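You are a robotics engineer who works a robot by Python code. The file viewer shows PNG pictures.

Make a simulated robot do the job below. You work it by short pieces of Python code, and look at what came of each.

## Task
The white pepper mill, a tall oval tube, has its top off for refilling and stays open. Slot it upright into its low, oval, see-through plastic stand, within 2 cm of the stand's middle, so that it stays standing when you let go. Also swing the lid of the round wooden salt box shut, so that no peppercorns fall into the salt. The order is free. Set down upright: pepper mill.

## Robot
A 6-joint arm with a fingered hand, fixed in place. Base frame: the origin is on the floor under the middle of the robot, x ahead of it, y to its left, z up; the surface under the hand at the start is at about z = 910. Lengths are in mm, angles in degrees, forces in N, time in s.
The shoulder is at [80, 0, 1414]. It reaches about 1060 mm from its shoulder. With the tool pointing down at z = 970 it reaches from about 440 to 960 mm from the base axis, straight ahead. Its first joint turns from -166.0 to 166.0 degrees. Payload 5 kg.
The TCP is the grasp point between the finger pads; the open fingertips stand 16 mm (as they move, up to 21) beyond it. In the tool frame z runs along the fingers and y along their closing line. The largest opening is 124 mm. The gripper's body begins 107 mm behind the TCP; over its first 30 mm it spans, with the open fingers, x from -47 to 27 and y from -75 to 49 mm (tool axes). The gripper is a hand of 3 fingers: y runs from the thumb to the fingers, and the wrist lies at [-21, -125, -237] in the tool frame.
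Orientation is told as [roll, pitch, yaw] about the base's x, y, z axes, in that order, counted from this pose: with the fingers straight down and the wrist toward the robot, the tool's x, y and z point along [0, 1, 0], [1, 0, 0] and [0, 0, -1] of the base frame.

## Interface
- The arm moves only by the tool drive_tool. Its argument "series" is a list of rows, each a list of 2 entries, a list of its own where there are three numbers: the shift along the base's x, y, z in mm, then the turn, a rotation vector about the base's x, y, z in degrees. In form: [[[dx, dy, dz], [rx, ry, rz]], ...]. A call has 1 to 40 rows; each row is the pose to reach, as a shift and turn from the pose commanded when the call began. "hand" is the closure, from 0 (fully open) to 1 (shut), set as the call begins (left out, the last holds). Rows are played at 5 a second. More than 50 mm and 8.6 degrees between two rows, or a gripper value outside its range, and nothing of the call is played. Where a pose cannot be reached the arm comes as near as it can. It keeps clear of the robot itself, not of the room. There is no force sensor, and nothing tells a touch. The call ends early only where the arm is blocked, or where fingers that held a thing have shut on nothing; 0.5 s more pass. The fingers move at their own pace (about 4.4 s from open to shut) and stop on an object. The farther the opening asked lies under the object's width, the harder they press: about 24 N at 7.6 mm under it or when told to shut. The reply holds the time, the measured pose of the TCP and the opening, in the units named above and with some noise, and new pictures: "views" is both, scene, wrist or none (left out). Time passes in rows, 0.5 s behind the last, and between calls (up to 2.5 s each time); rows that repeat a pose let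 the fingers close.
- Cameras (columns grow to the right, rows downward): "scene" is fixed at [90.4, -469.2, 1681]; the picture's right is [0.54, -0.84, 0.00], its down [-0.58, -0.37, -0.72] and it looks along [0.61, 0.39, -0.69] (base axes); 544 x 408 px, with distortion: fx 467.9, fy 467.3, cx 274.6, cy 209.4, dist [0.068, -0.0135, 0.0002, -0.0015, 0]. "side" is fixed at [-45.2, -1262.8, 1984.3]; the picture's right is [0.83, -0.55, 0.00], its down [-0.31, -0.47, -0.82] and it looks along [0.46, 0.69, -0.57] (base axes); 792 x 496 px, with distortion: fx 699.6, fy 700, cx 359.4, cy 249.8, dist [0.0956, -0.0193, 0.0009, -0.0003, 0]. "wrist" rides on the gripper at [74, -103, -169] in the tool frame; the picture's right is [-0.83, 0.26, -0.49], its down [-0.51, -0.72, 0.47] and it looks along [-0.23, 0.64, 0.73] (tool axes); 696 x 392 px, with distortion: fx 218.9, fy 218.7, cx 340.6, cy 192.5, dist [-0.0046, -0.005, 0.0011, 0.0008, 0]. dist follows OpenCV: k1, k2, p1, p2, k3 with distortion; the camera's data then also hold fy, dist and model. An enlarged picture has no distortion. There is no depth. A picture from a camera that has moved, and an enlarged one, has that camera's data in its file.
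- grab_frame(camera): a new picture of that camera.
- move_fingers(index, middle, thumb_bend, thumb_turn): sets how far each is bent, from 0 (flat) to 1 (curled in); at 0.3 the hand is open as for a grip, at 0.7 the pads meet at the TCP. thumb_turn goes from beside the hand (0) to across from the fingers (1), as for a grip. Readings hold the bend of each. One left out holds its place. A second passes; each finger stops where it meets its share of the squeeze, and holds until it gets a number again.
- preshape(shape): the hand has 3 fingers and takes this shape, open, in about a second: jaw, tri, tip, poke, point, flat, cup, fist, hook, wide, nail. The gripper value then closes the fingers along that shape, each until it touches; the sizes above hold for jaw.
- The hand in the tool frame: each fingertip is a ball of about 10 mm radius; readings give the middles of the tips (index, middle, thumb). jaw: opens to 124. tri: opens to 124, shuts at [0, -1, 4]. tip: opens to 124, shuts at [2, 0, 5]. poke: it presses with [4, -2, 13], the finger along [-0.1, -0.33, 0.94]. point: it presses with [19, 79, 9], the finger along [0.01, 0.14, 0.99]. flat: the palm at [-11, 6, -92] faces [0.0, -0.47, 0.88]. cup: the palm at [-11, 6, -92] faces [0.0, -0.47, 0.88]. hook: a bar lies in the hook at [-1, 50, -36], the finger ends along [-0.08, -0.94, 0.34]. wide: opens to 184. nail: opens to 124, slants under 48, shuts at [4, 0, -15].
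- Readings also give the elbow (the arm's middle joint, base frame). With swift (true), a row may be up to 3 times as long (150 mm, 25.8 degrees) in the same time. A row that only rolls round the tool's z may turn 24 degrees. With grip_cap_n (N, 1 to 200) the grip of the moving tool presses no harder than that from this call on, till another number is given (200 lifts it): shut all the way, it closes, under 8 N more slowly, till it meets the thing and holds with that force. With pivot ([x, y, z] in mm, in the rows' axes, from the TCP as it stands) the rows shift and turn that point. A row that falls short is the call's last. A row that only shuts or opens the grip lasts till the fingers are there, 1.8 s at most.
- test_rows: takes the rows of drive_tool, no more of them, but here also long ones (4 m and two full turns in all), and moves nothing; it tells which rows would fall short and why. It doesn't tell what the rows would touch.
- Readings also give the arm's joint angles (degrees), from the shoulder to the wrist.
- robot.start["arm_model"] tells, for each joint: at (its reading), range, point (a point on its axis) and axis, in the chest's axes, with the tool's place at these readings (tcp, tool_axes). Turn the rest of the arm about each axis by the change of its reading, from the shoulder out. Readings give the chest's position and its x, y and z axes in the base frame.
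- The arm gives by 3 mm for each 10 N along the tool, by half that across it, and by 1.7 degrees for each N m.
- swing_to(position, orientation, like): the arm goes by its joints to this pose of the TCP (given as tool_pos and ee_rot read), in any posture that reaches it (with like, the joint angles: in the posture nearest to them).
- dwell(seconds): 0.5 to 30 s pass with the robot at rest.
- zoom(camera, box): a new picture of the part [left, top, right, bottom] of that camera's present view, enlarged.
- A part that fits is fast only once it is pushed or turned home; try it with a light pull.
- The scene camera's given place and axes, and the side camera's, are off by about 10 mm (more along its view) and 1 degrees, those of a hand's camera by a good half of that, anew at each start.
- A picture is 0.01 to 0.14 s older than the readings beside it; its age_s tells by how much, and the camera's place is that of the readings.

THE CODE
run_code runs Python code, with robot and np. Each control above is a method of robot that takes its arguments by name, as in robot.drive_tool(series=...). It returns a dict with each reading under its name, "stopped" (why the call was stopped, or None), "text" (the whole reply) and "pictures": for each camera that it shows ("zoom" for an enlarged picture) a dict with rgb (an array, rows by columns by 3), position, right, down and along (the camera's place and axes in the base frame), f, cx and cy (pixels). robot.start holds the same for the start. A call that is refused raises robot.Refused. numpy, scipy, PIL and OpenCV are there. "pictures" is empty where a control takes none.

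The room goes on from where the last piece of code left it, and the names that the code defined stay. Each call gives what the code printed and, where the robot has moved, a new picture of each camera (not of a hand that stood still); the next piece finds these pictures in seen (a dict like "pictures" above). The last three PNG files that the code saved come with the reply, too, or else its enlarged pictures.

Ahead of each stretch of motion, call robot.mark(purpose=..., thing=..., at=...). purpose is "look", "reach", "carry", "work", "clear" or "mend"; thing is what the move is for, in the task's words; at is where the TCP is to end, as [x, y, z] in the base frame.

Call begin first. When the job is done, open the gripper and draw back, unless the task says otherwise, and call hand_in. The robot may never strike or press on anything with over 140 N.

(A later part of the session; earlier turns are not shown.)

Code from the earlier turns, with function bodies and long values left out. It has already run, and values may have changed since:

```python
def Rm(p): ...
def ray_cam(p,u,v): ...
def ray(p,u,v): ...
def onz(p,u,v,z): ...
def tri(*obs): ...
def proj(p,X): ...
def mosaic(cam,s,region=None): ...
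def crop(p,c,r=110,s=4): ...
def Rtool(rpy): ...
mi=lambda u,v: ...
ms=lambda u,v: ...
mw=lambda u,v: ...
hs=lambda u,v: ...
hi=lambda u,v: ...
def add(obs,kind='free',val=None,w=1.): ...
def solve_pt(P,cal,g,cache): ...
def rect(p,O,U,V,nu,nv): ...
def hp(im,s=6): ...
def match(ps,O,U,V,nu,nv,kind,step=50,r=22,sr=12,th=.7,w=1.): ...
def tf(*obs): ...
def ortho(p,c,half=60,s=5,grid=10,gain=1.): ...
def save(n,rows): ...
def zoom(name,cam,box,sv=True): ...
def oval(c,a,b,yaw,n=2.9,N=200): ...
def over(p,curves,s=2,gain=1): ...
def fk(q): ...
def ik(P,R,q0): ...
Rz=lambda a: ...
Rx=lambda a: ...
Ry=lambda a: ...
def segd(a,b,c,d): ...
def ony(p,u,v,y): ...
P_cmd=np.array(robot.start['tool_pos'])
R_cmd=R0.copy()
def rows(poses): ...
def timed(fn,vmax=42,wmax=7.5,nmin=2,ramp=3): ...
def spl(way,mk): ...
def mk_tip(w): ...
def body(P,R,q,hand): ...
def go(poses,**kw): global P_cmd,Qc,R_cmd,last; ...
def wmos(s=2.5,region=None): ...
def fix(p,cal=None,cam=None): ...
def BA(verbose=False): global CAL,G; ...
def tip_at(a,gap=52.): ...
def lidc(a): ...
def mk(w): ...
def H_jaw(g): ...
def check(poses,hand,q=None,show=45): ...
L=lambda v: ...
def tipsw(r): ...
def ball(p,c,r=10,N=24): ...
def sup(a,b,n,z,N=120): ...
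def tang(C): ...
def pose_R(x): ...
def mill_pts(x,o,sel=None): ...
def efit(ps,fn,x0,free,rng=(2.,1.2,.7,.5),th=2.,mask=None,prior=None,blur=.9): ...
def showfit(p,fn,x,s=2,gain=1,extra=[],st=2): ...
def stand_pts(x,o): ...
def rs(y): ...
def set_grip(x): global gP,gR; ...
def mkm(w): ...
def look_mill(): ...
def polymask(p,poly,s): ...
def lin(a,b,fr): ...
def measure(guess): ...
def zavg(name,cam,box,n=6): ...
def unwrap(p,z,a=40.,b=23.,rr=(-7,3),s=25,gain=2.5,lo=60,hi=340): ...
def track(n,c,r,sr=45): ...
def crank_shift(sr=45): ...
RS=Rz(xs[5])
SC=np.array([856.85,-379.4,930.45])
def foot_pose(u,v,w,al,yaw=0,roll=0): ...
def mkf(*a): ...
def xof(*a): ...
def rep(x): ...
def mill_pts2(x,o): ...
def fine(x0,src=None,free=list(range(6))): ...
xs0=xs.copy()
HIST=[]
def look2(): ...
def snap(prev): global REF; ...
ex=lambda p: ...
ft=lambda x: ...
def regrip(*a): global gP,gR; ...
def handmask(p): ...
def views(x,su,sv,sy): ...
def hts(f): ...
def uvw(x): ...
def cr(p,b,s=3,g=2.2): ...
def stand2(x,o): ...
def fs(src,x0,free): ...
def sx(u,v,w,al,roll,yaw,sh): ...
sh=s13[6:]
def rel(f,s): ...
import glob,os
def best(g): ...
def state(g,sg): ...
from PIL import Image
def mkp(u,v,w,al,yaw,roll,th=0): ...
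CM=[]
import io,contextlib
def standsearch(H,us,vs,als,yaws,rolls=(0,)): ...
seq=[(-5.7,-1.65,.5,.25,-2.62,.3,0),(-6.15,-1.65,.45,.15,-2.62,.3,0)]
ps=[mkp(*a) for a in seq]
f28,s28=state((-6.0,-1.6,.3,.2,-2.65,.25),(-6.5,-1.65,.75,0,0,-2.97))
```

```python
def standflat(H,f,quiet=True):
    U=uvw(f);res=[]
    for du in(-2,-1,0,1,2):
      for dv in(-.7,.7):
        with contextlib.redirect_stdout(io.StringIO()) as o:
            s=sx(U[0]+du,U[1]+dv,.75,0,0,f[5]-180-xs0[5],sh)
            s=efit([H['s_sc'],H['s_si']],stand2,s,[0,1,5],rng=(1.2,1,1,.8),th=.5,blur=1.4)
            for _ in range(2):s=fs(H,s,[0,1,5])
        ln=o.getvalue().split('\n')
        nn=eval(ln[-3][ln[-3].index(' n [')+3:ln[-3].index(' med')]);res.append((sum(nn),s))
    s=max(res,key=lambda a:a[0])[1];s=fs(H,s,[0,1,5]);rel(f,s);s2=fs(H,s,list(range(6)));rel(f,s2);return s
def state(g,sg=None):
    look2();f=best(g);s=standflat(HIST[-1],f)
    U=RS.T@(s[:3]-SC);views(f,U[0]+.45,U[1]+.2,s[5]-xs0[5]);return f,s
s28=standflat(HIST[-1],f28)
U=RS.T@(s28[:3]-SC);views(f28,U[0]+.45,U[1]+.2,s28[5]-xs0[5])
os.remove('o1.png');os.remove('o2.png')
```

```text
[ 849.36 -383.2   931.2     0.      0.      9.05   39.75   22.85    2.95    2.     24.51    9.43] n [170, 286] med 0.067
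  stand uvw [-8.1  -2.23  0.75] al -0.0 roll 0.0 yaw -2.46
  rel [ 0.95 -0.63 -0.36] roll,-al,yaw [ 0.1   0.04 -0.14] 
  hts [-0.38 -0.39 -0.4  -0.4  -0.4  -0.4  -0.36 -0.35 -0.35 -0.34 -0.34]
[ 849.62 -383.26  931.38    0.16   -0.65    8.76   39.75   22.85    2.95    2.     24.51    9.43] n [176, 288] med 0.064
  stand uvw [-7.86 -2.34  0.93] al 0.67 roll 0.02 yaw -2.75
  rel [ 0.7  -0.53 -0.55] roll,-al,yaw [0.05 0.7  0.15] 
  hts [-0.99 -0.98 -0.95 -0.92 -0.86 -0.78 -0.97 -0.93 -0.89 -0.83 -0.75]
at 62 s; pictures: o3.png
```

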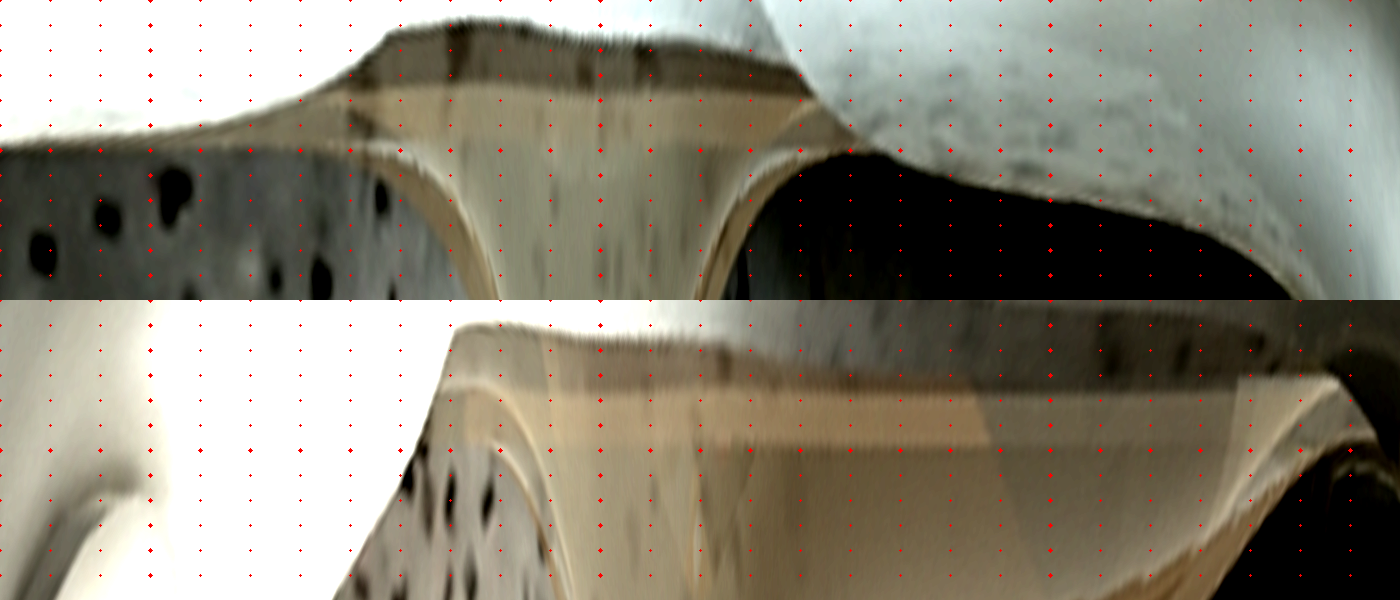

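```python
regrip(-7.17,-2.9,.39,-.03,-2.6,.1)
seq=[(-7.17,-2.7,1.5,-.03,-2.6,.1,0),(-7.7,-2.35,1.5,-.03,-2.6,.1,0),(-7.8,-2.35,.9,-.03,-2.6,.1,0)]
ps=[mkp(*a) for a in seq]
robot.mark(purpose='mend',thing='pepper mill',at=L(ps[-1][0]))
go(ps);CM.append((P_cmd.copy(),R_cmd.copy(),last))
f29,s29=state((-7.7,-2.2,1.0,0,-2.6,.15))
```

```text
clock: 63.1
tool_pos: [846.5, -388.6, 1015.2]
ee_rot: [42.0, 0.4, -80.4]
finger_gap: 37.9
shape: jaw
bend: [0.58, 0.58, 0.57, 1.0]
fingertips: [[7.9, 28.5, 5.1], [-14.8, 28.2, 5.6], [-0.1, -32.7, 3.0]]
joint angles: [27.3, 37.1, 0.0, 70.2, -10.9, -55.1, 69.7]
elbow: [330.2, -129.0, 1108.5]
joints allow a turn about the tool's z of: [70.0, -110.0]
chest position: [1.0, -0.7, 1413.5]
chest axes: [[1.0, 0.0, -0.0001], [0.0, 1.0, 0.0001], [0.0001, -0.0001, 1.0]]
stopped None err [ 2.4 -0.3  1.4] [-0.36 -0.13  0.14]
[ 850.43 -382.7  1040.32   -0.04    0.16  188.84   40.38   23.42    2.91    3.12   98.73    4.13   10.2     4.87    0.    -37.37   74.39    4.13] n [133, 226, 129, 161] med 0.17
[ 850.27 -382.94 1040.46    0.11    0.11  188.94   40.38   23.42    2.91    3.12   98.73    4.13   10.2     4.87    0.    -37.37   74.39    4.13] n [116, 226, 118, 154] med 0.097
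uvw [-7.32 -1.9   1.11] al -0.08 roll 0.13 yaw -2.57
[ 850.27 -382.94 1040.46    0.11    0.12  188.94   40.38   23.42    2.91    3.12   98.73    4.13   10.2     4.87    0.    -37.37   74.39    4.13] n [116, 226, 118, 154] med 0.097
uvw [-7.33 -1.9   1.11] al -0.09 roll 0.13 yaw -2.57
[ 849.36 -383.19  931.2     0.      0.      9.08   39.75   22.85    2.95    2.     24.51    9.43] n [164, 292] med 0.067
  stand uvw [-8.09 -2.22  0.75] al -0.0 roll 0.0 yaw -2.43
  rel [0.74 0.35 0.36] roll,-al,yaw [ 0.13  0.1  -0.14] 
  hts [0.3  0.29 0.28 0.28 0.29 0.29 0.32 0.34 0.35 0.36 0.37]
[ 849.62 -383.18  931.26    0.1    -0.49    8.87   39.75   22.85    2.95    2.     24.51    9.43] n [169, 295] med 0.064
  stand uvw [-7.84 -2.26  0.81] al 0.5 roll -0.0 yaw -2.64
  rel [0.49 0.38 0.31] roll,-al,yaw [0.11 0.6  0.07] 
  hts [-0.07 -0.07 -0.05 -0.02  0.02  0.08 -0.04 -0.    0.03  0.09  0.15]
at 63 s; pictures: scene, wrist, side, o1.png, o2.png, o3.png
```

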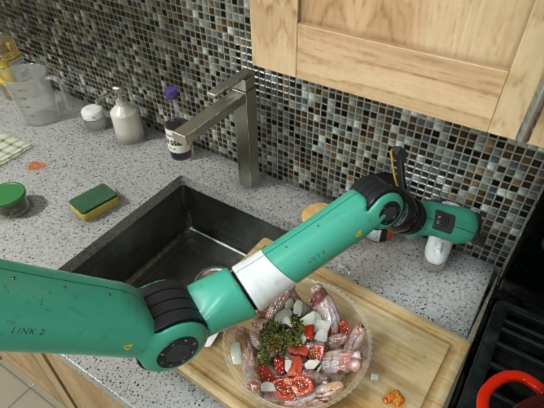

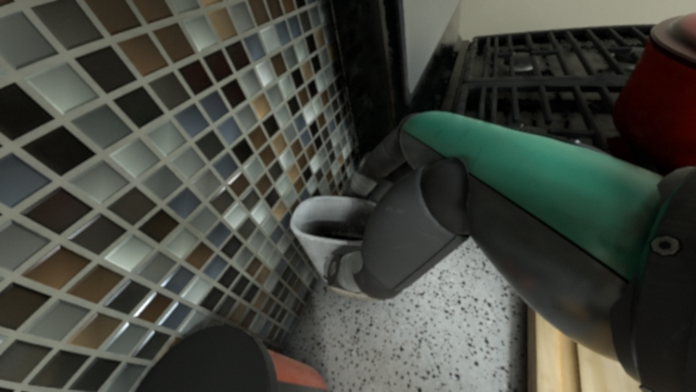

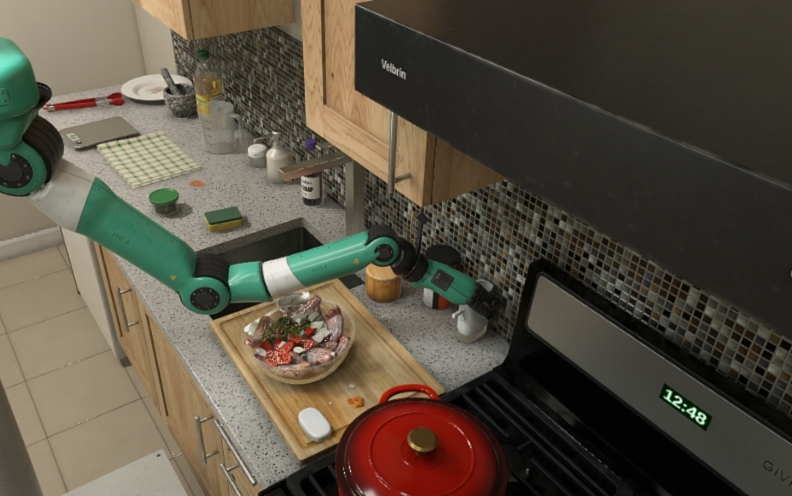

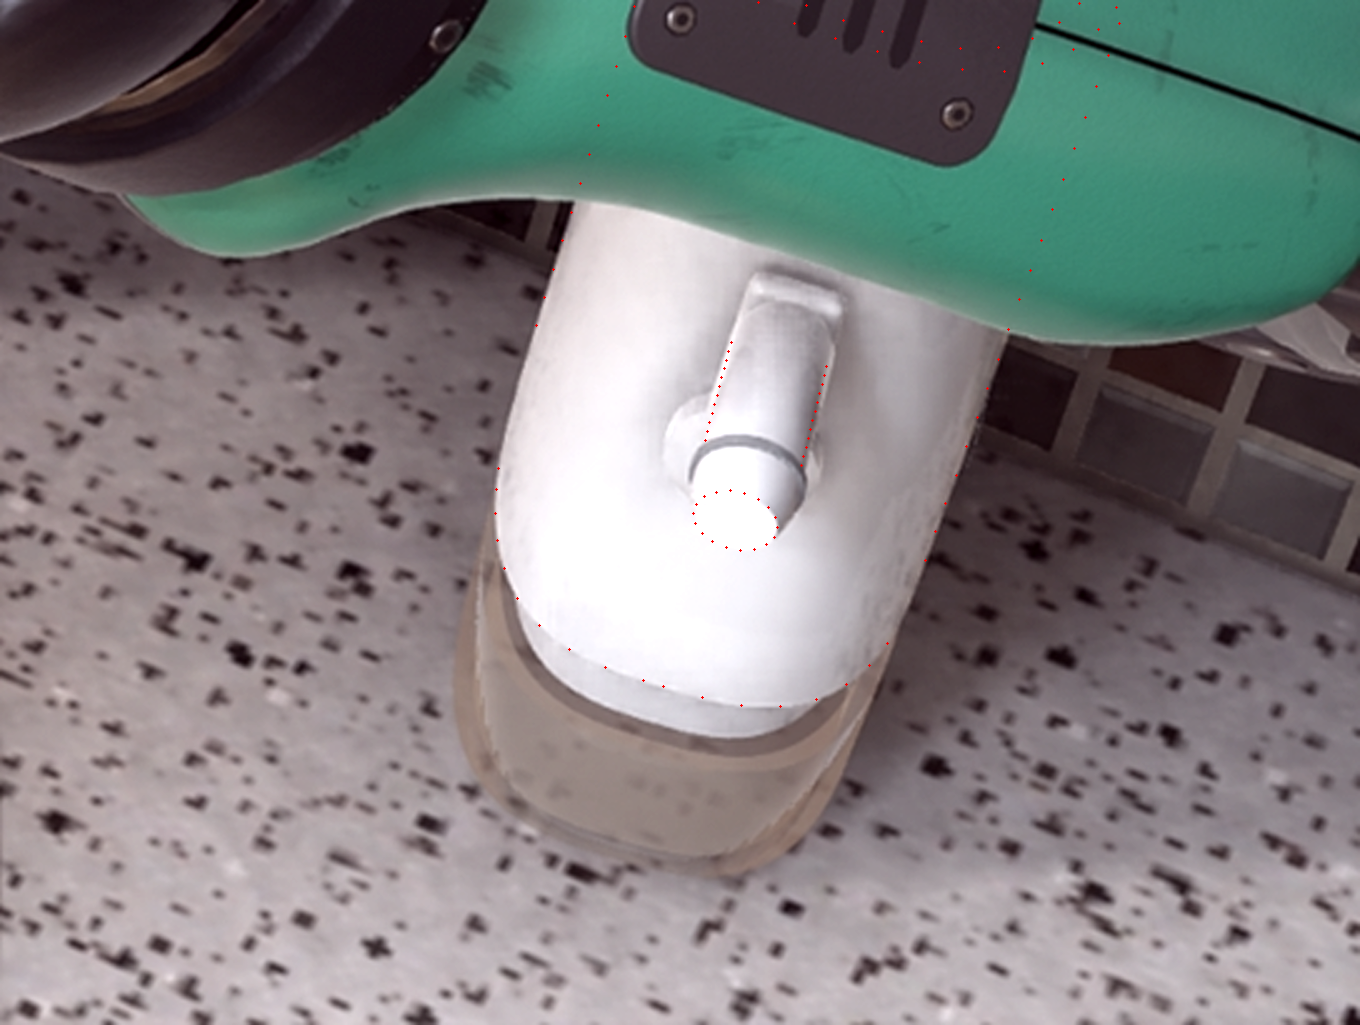

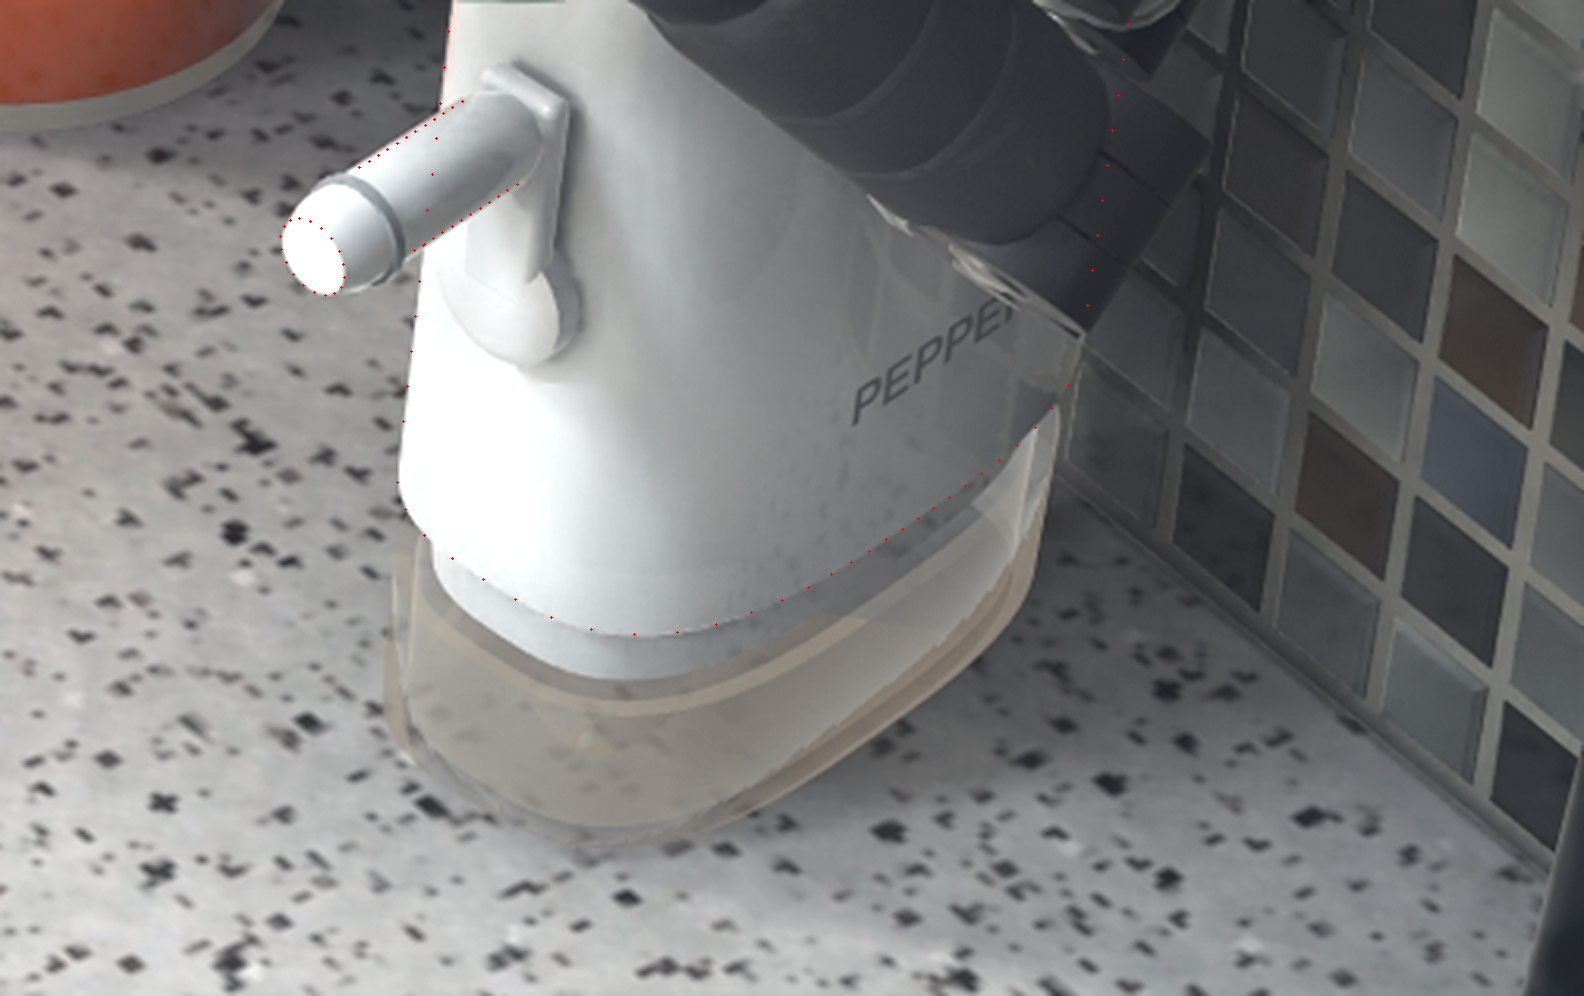

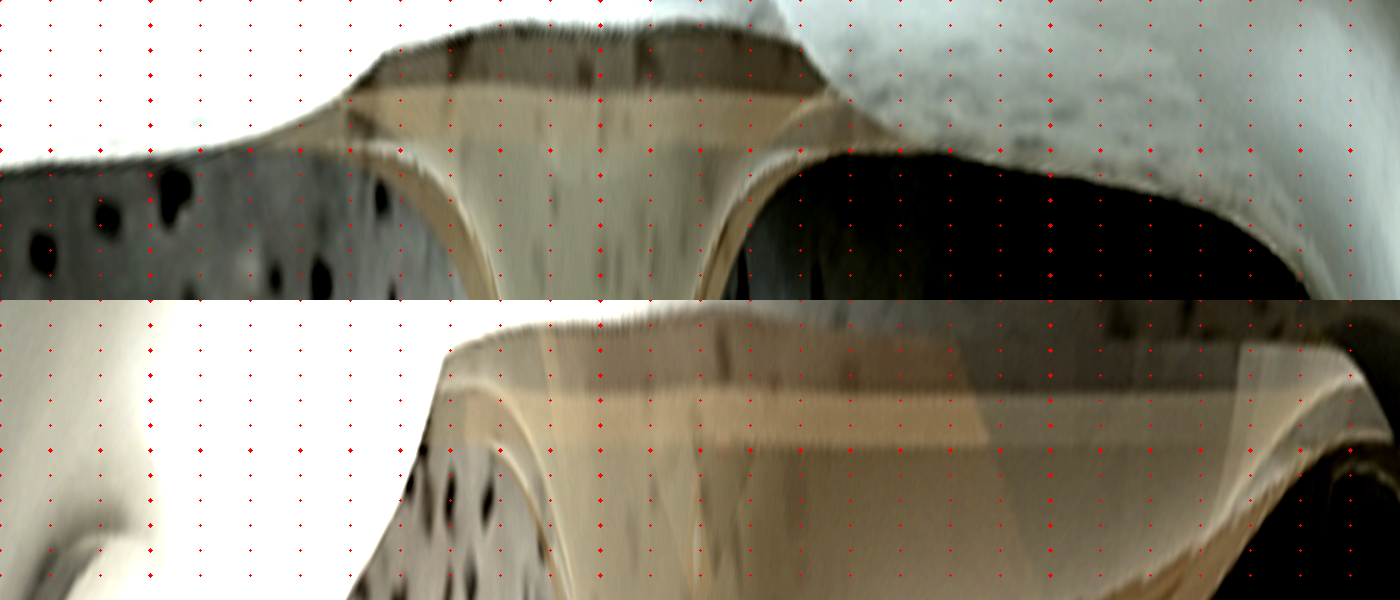

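```python
regrip(-7.33,-1.9,1.11,-.09,-2.57,.13)
seq=[(-7.65,-2.1,.75,-.09,-2.57,.13,0),(-7.7,-2.1,-.2,-.09,-2.57,.13,0),(-7.7,-2.1,-1.6,-.09,-2.57,.13,0)]
ps=[mkp(*a) for a in seq]
robot.mark(purpose='carry',thing='pepper mill',at=L(ps[-1][0]))
go(ps);CM.append((P_cmd.copy(),R_cmd.copy(),last))
f30,s30=state((-7.6,-2.1,.1,0,-2.6,.15))
```

```text
clock: 63.9
tool_pos: [845.1, -389.2, 1014.4]
ee_rot: [42.0, 0.4, -80.4]
finger_gap: 38.2
shape: jaw
bend: [0.59, 0.59, 0.57, 1.0]
fingertips: [[7.9, 28.5, 5.1], [-14.8, 28.2, 5.6], [-0.1, -32.7, 3.0]]
joint angles: [27.4, 36.9, 0.0, 70.4, -10.9, -55.0, 69.7]
elbow: [330.8, -128.9, 1105.7]
joints allow a turn about the tool's z of: [70.0, -110.0]
chest position: [1.0, -0.7, 1413.5]
chest axes: [[1.0, 0.0, -0.0001], [0.0, 1.0, 0.0], [0.0001, 0.0, 1.0]]
stopped None err [ 1.3 -0.6  3.3] [-0.36 -0.13  0.14]
[ 849.28 -382.88 1039.31   -0.11    0.26  188.87   40.38   23.42    2.91    3.12   98.73    4.13   10.2     4.87    0.    -37.37   74.39    4.13] n [140, 222, 122, 161] med 0.159
[ 849.16 -383.15 1039.45    0.04    0.23  188.89   40.38   23.42    2.91    3.12   98.73    4.13   10.2     4.87    0.    -37.37   74.39    4.13] n [117, 216, 119, 156] med 0.098
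uvw [-8.7  -1.98  0.11] al -0.22 roll 0.08 yaw -2.62
[ 849.16 -383.15 1039.46    0.04    0.23  188.89   40.38   23.42    2.91    3.12   98.73    4.13   10.2     4.87    0.    -37.37   74.39    4.13] n [117, 216, 119, 156] med 0.098
uvw [-8.7  -1.98  0.11] al -0.22 roll 0.09 yaw -2.62
[ 849.34 -383.21  931.2     0.      0.      9.08   39.75   22.85    2.95    2.     24.51    9.43] n [140, 275] med 0.064
  stand uvw [-8.11 -2.23  0.75] al -0.0 roll 0.0 yaw -2.43
  rel [-0.59  0.23 -0.64] roll,-al,yaw [ 0.08  0.22 -0.19] 
  hts [-0.78 -0.79 -0.79 -0.78 -0.76 -0.74 -0.77 -0.75 -0.74 -0.71 -0.69]
[ 849.68 -383.17  931.25    0.12   -0.57    8.89   39.75   22.85    2.95    2.     24.51    9.43] n [143, 280] med 0.063
  stand uvw [-7.78 -2.26  0.8 ] al 0.58 roll -0.0 yaw -2.62
  rel [-0.94  0.24 -0.68] roll,-al,yaw [ 0.05  0.81 -0.  ] 
  hts [-1.19 -1.18 -1.14 -1.1  -1.04 -0.95 -1.17 -1.12 -1.08 -1.01 -0.92]
at 64 s; pictures: scene, wrist, side, o1.png, o2.png, o3.png
```

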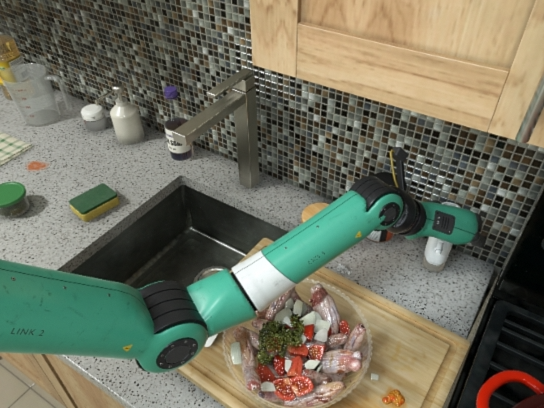

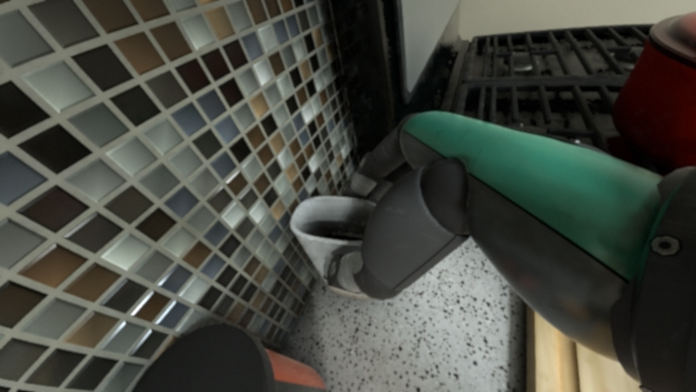

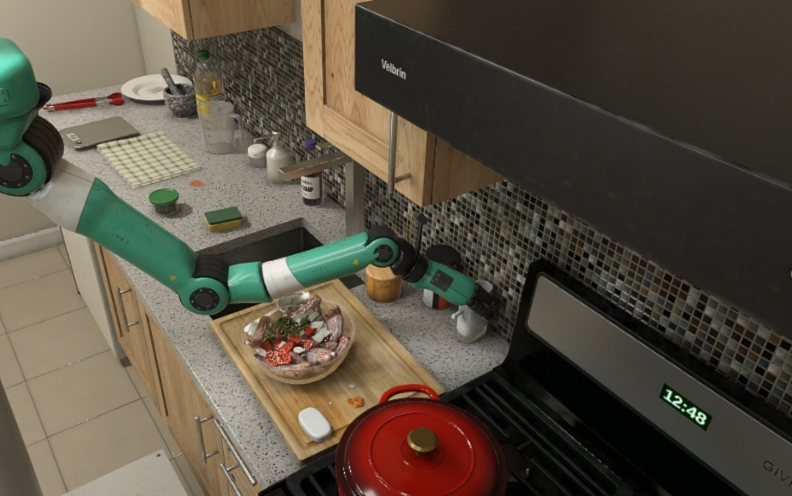

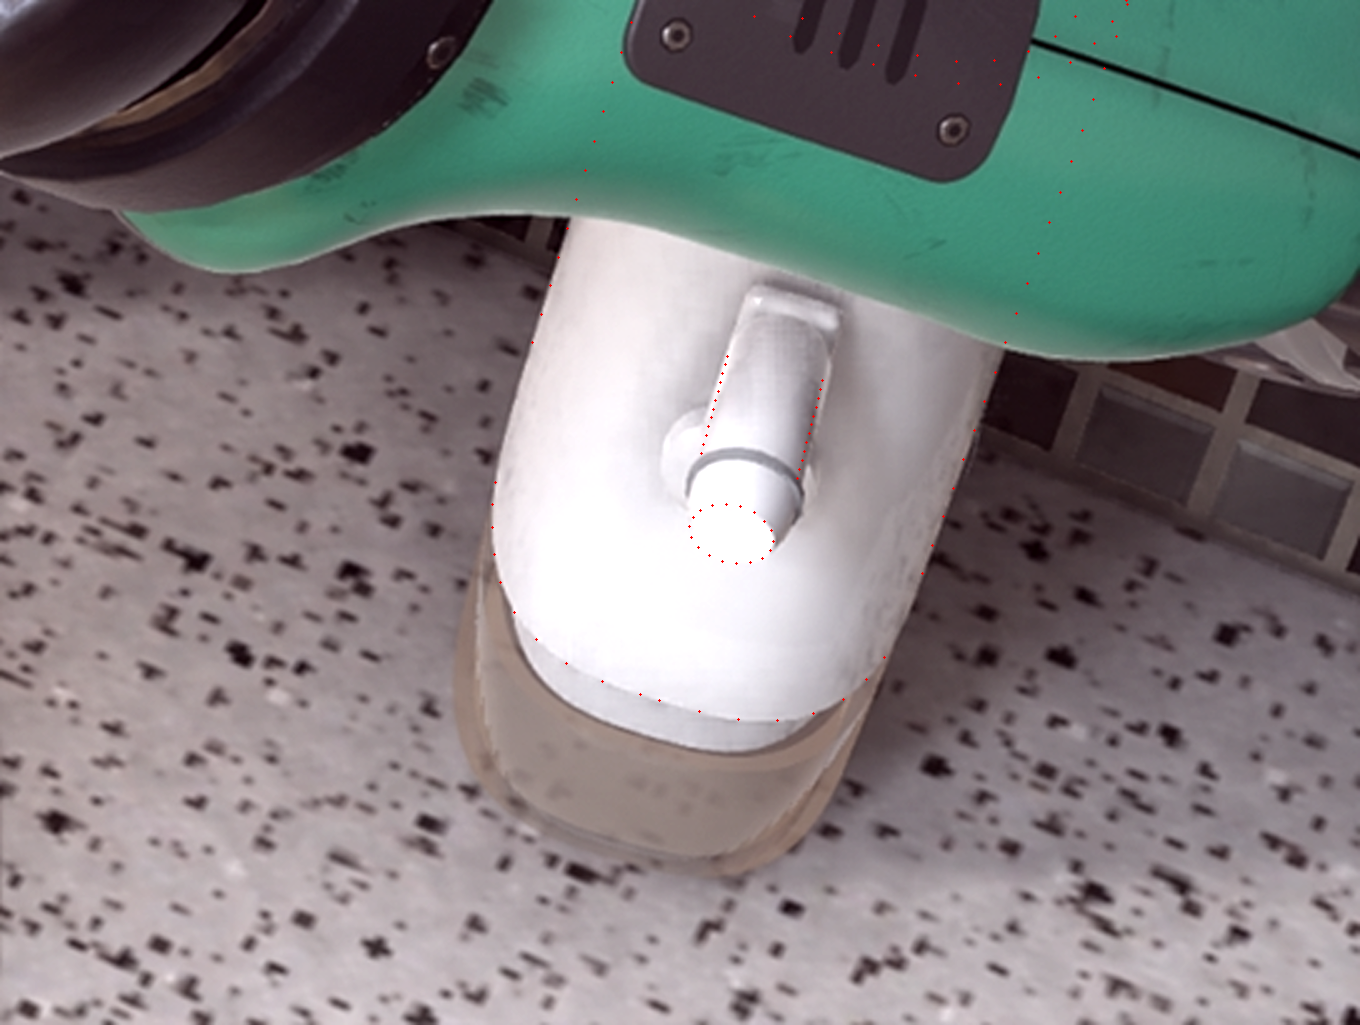

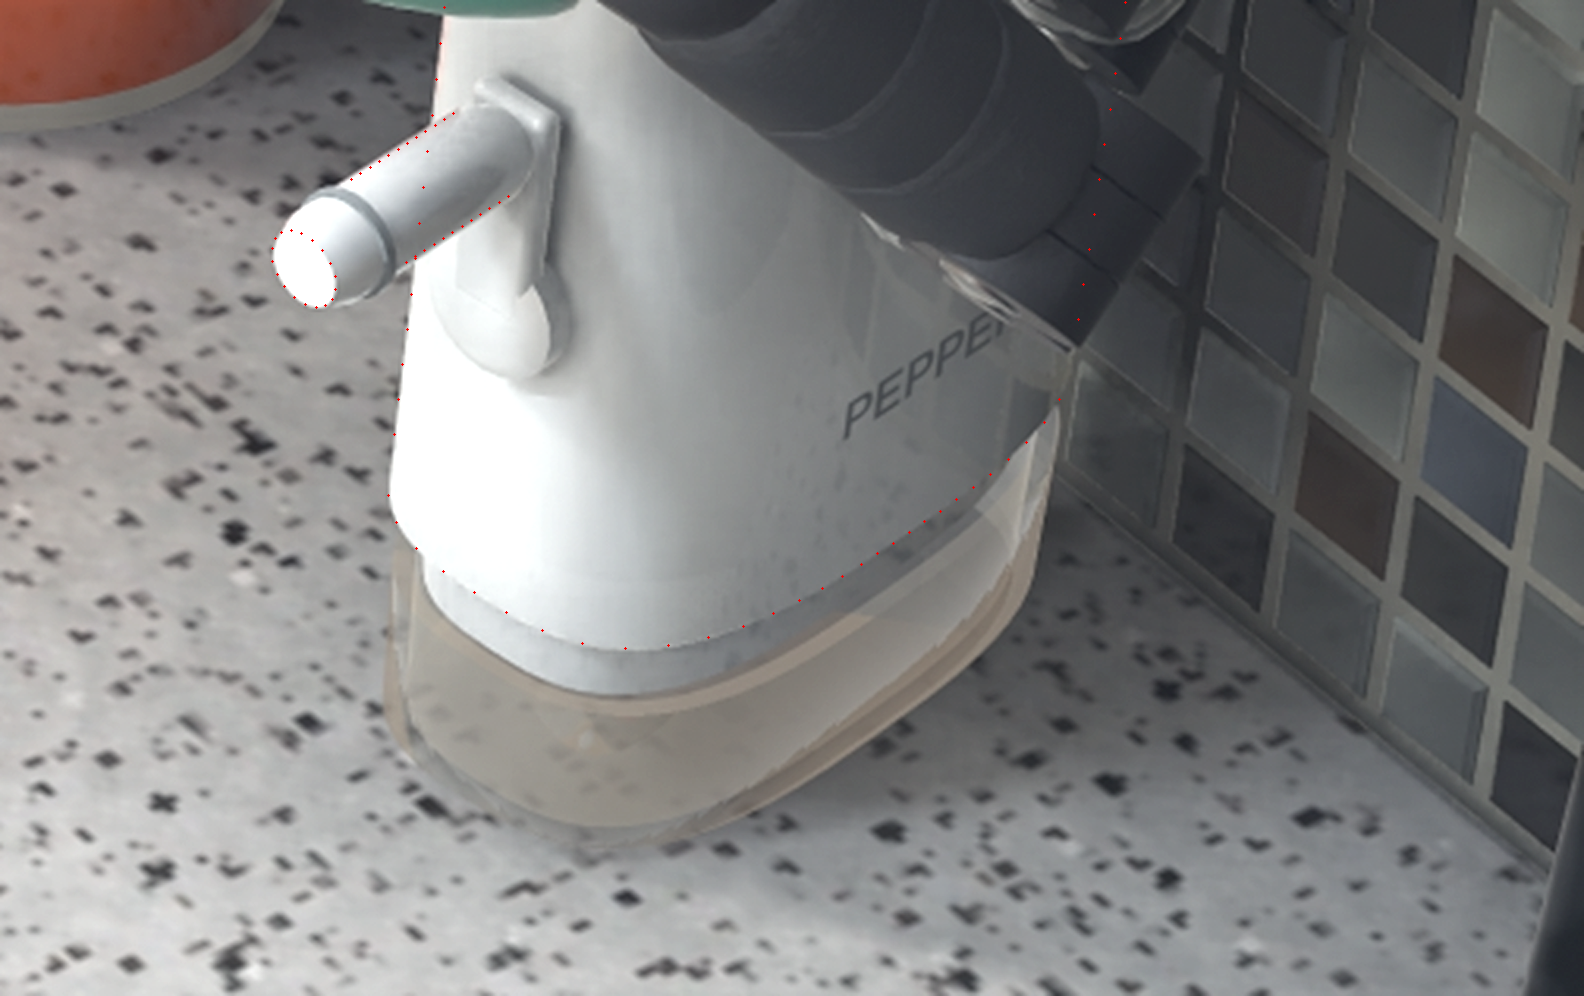

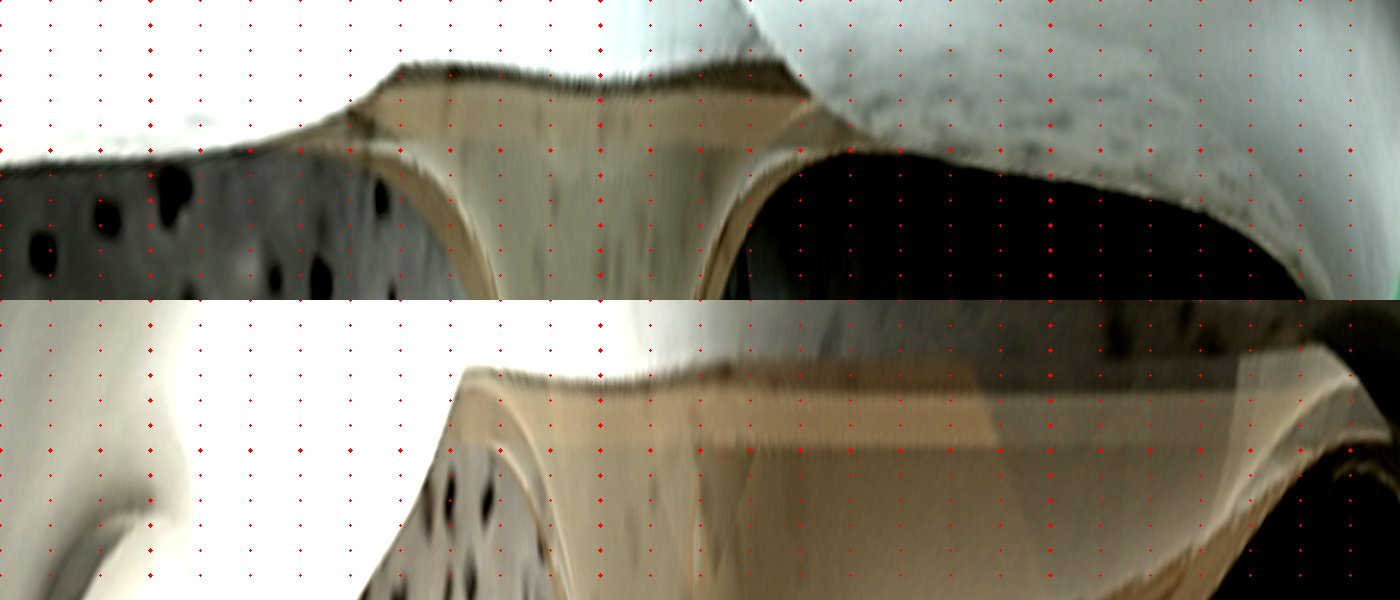

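```python
seq=[(-7.6,-2.1,.6,0,-2.5,.13,0),(-7.35,-2.15,1.2,0.05,-2.5,.13,0),(-7.35,-2.15,.4,0.05,-2.5,.13,0),(-7.35,-2.15,-.7,0.05,-2.5,.13,0)]
ps=[mkp(*a) for a in seq]
robot.mark(purpose='mend',thing='pepper mill',at=L(ps[-1][0]))
go(ps);CM.append((P_cmd.copy(),R_cmd.copy(),last))
f31,s31=state((-7.8,-2.1,.1,0,-2.55,.15))
```

```text
clock: 65.0
tool_pos: [845.0, -388.9, 1014.3]
ee_rot: [42.0, 0.4, -80.4]
finger_gap: 38.2
shape: jaw
bend: [0.58, 0.59, 0.57, 1.0]
fingertips: [[7.9, 28.5, 5.1], [-14.8, 28.2, 5.6], [-0.1, -32.7, 3.0]]
joint angles: [27.4, 36.9, 0.0, 70.4, -10.9, -55.1, 69.7]
elbow: [330.8, -128.9, 1105.7]
joints allow a turn about the tool's z of: [70.0, -110.0]
chest position: [1.0, -0.7, 1413.5]
chest axes: [[1.0, 0.0, 0.0], [0.0, 1.0, 0.0], [0.0, 0.0, 1.0]]
stopped None err [ 1.1 -0.3  2.3] [-0.38  0.01  0.07]
[ 849.32 -382.75 1039.29   -0.04    0.44  188.9    40.38   23.42    2.91    3.12   98.73    4.13   10.2     4.87    0.    -37.37   74.39    4.13] n [141, 228, 134, 160] med 0.155
[ 849.24 -382.93 1039.37    0.08    0.39  188.91   40.38   23.42    2.91    3.12   98.73    4.13   10.2     4.87    0.    -37.37   74.39    4.13] n [115, 222, 120, 156] med 0.095
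uvw [-8.86 -1.64  0.02] al -0.37 roll 0.16 yaw -2.6
[ 849.24 -382.93 1039.37    0.08    0.39  188.92   40.38   23.42    2.91    3.12   98.73    4.13   10.2     4.87    0.    -37.37   74.39    4.13] n [115, 222, 119, 155] med 0.095
uvw [-8.87 -1.64  0.02] al -0.37 roll 0.16 yaw -2.59
[ 849.77 -383.22  931.2     0.      0.      9.32   39.75   22.85    2.95    2.     24.51    9.43] n [143, 282] med 0.064
  stand uvw [-7.7  -2.33  0.75] al -0.0 roll 0.0 yaw -2.19
  rel [-1.19  0.64 -0.73] roll,-al,yaw [ 0.14  0.38 -0.4 ] 
  hts [-0.97 -0.98 -0.97 -0.96 -0.93 -0.89 -0.94 -0.91 -0.88 -0.85 -0.8 ]
[ 849.81 -383.21  931.22    0.09   -0.12    9.22   39.75   22.85    2.95    2.     24.51    9.43] n [155, 285] med 0.067
  stand uvw [-7.66 -2.33  0.77] al 0.13 roll 0.07 yaw -2.29
  rel [-1.24  0.64 -0.74] roll,-al,yaw [ 0.07  0.51 -0.3 ] 
  hts [-1.06 -1.06 -1.04 -1.02 -0.98 -0.92 -1.04 -1.01 -0.98 -0.94 -0.88]
at 65 s; pictures: scene, wrist, side, o1.png, o2.png, o3.png
```

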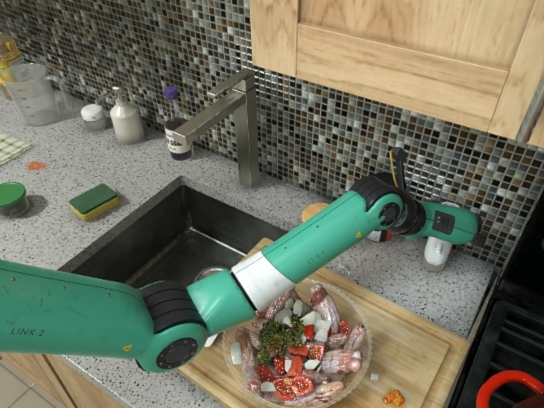

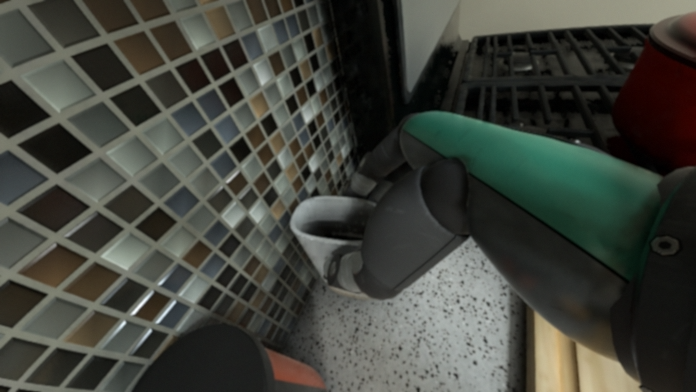

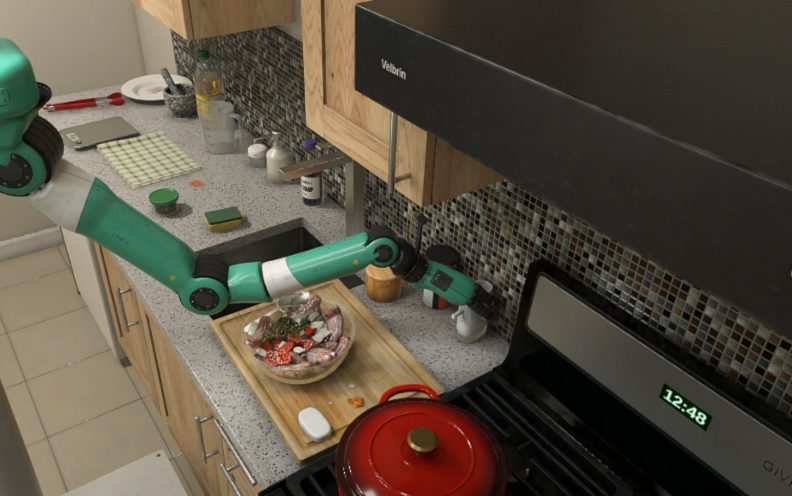

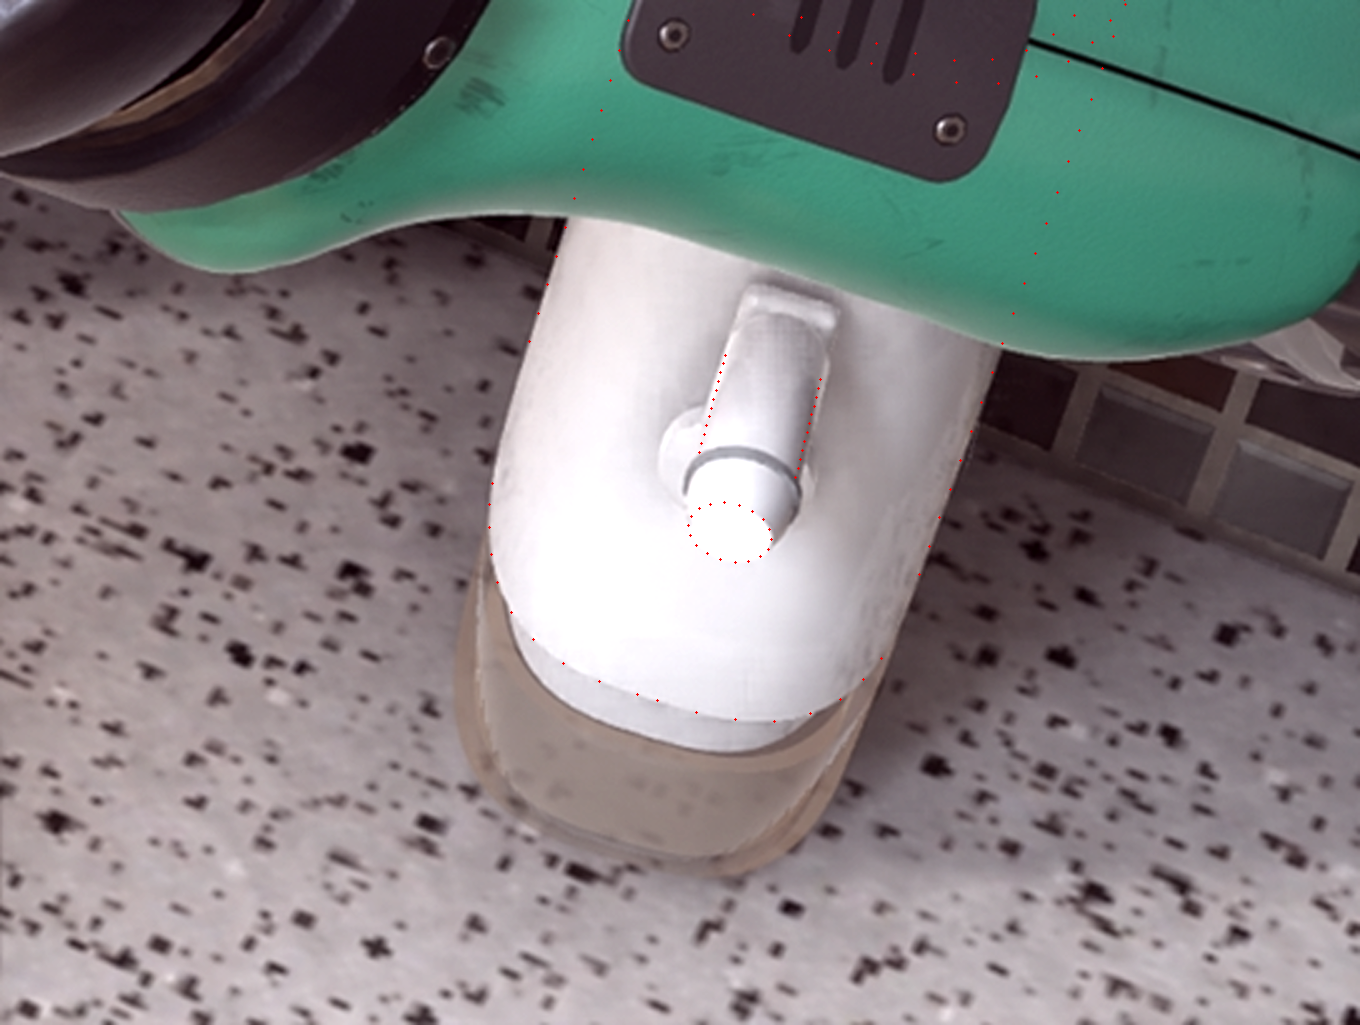

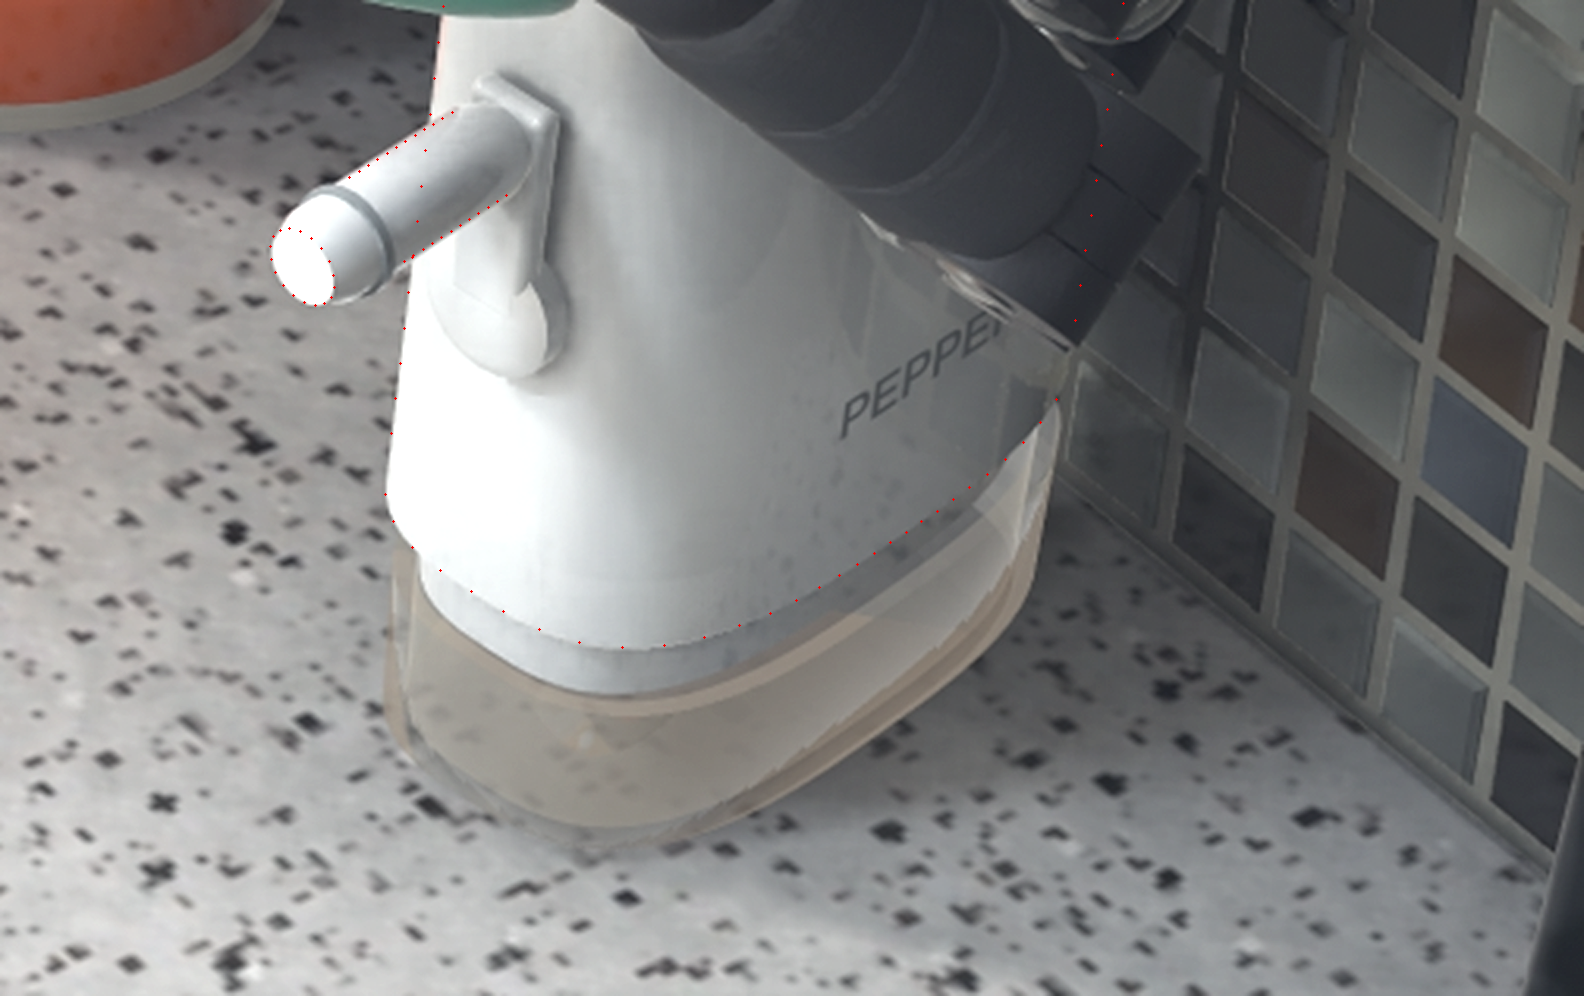

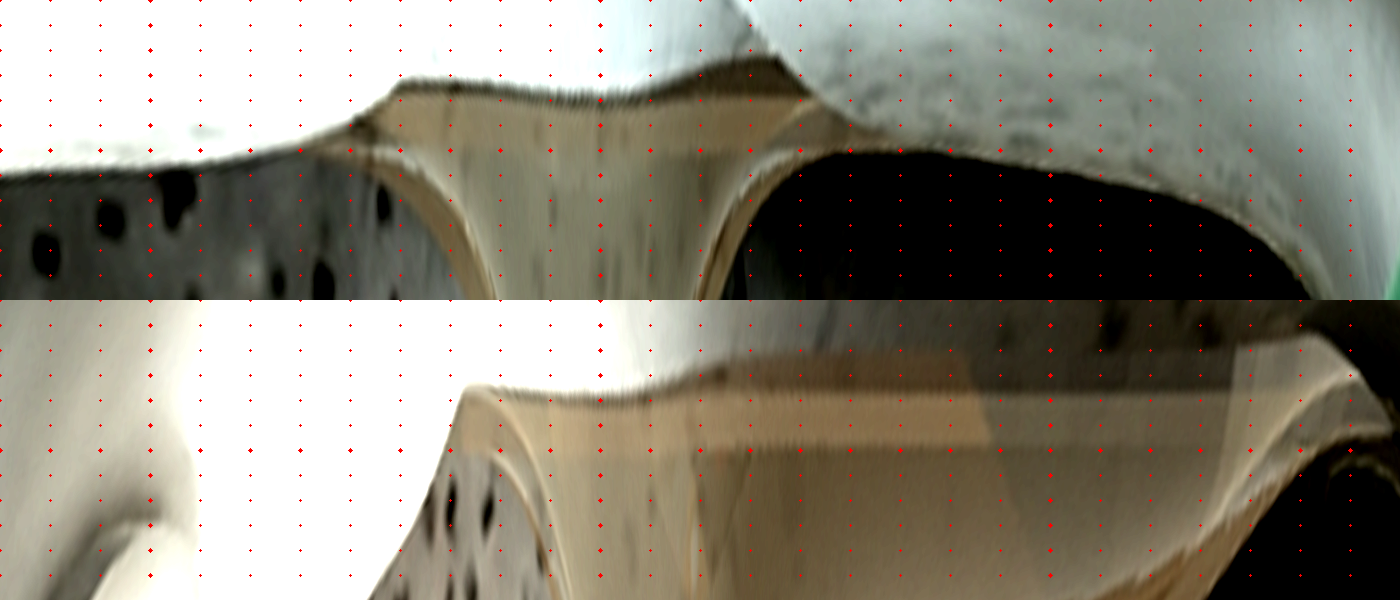

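```python
print(len(HIST))
A_,B_=HIST[-2],HIST[-1]
d=[np.clip(128+4*(B_[n]['rgb'].astype(float)-A_[n]['rgb'].astype(float)),0,255).astype(np.uint8) for n in('s_sc','s_si')]
Image.fromarray(d[0]).save('d0.png');Image.fromarray(d[1]).save('d1.png')
for P,R,l in CM:
    q,e=ik(P,R,np.array(l['joint angles']))
    print(np.round(q,2),np.round(np.array(l['joint angles'])-q,2))
```

```text
22
[ 27.61  36.87   0.    69.14  -9.5  -53.36  68.93] [-0.01  0.33  0.    0.16  0.   -0.44 -0.33]
[ 27.35  37.94   0.    69.1  -10.28 -55.77  68.34] [ 0.05  0.36  0.   -0.3   0.08 -0.33 -0.14]
[ 27.67  36.68   0.    69.58  -9.44 -53.36  68.86] [-0.07  0.42  0.   -0.08 -0.06 -0.34 -0.16]
[ 27.4   37.28   0.    69.75 -10.32 -54.77  69.31] [ 0.    0.32  0.   -0.15  0.12 -0.33 -0.11]
[ 27.38  37.2    0.    69.6  -10.37 -54.55  69.38] [ 0.02  0.4   0.   -0.3   0.17 -0.25 -0.18]
[ 27.39  37.05   0.    69.88 -10.34 -54.67  69.34] [ 0.01  0.35  0.   -0.28  0.14 -0.23 -0.14]
[ 27.38  36.77   0.    68.85 -10.52 -53.39  69.64] [ 0.02  0.63  0.    0.05  0.02 -0.51 -0.34]
[ 27.24  36.92   0.    70.22 -10.96 -55.05  70.14] [ 0.06  0.08  0.   -0.02  0.26  0.25 -0.14]
[ 27.38  36.96   0.    70.14 -10.84 -54.99  69.99] [ 0.02  0.14  0.   -0.14  0.24  0.39 -0.09]
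[ 27.37  37.     0.    70.22 -10.9  -55.26  69.89] [ 0.03  0.2   0.   -0.22 -0.    0.36 -0.19]
[ 27.37  36.89   0.    70.5  -10.88 -55.43  69.85] [-0.07  0.21  0.   -0.3  -0.02  0.33 -0.15]
[ 27.41  36.78   0.    70.27 -10.89 -55.09  69.89] [-0.01  0.12  0.    0.13 -0.01  0.09 -0.19]
[ 27.44  36.77   0.    70.36 -10.73 -55.04  69.81] [-0.04  0.13  0.    0.04 -0.17 -0.06 -0.11]
at 65 s; pictures: d0.png, d1.png
```

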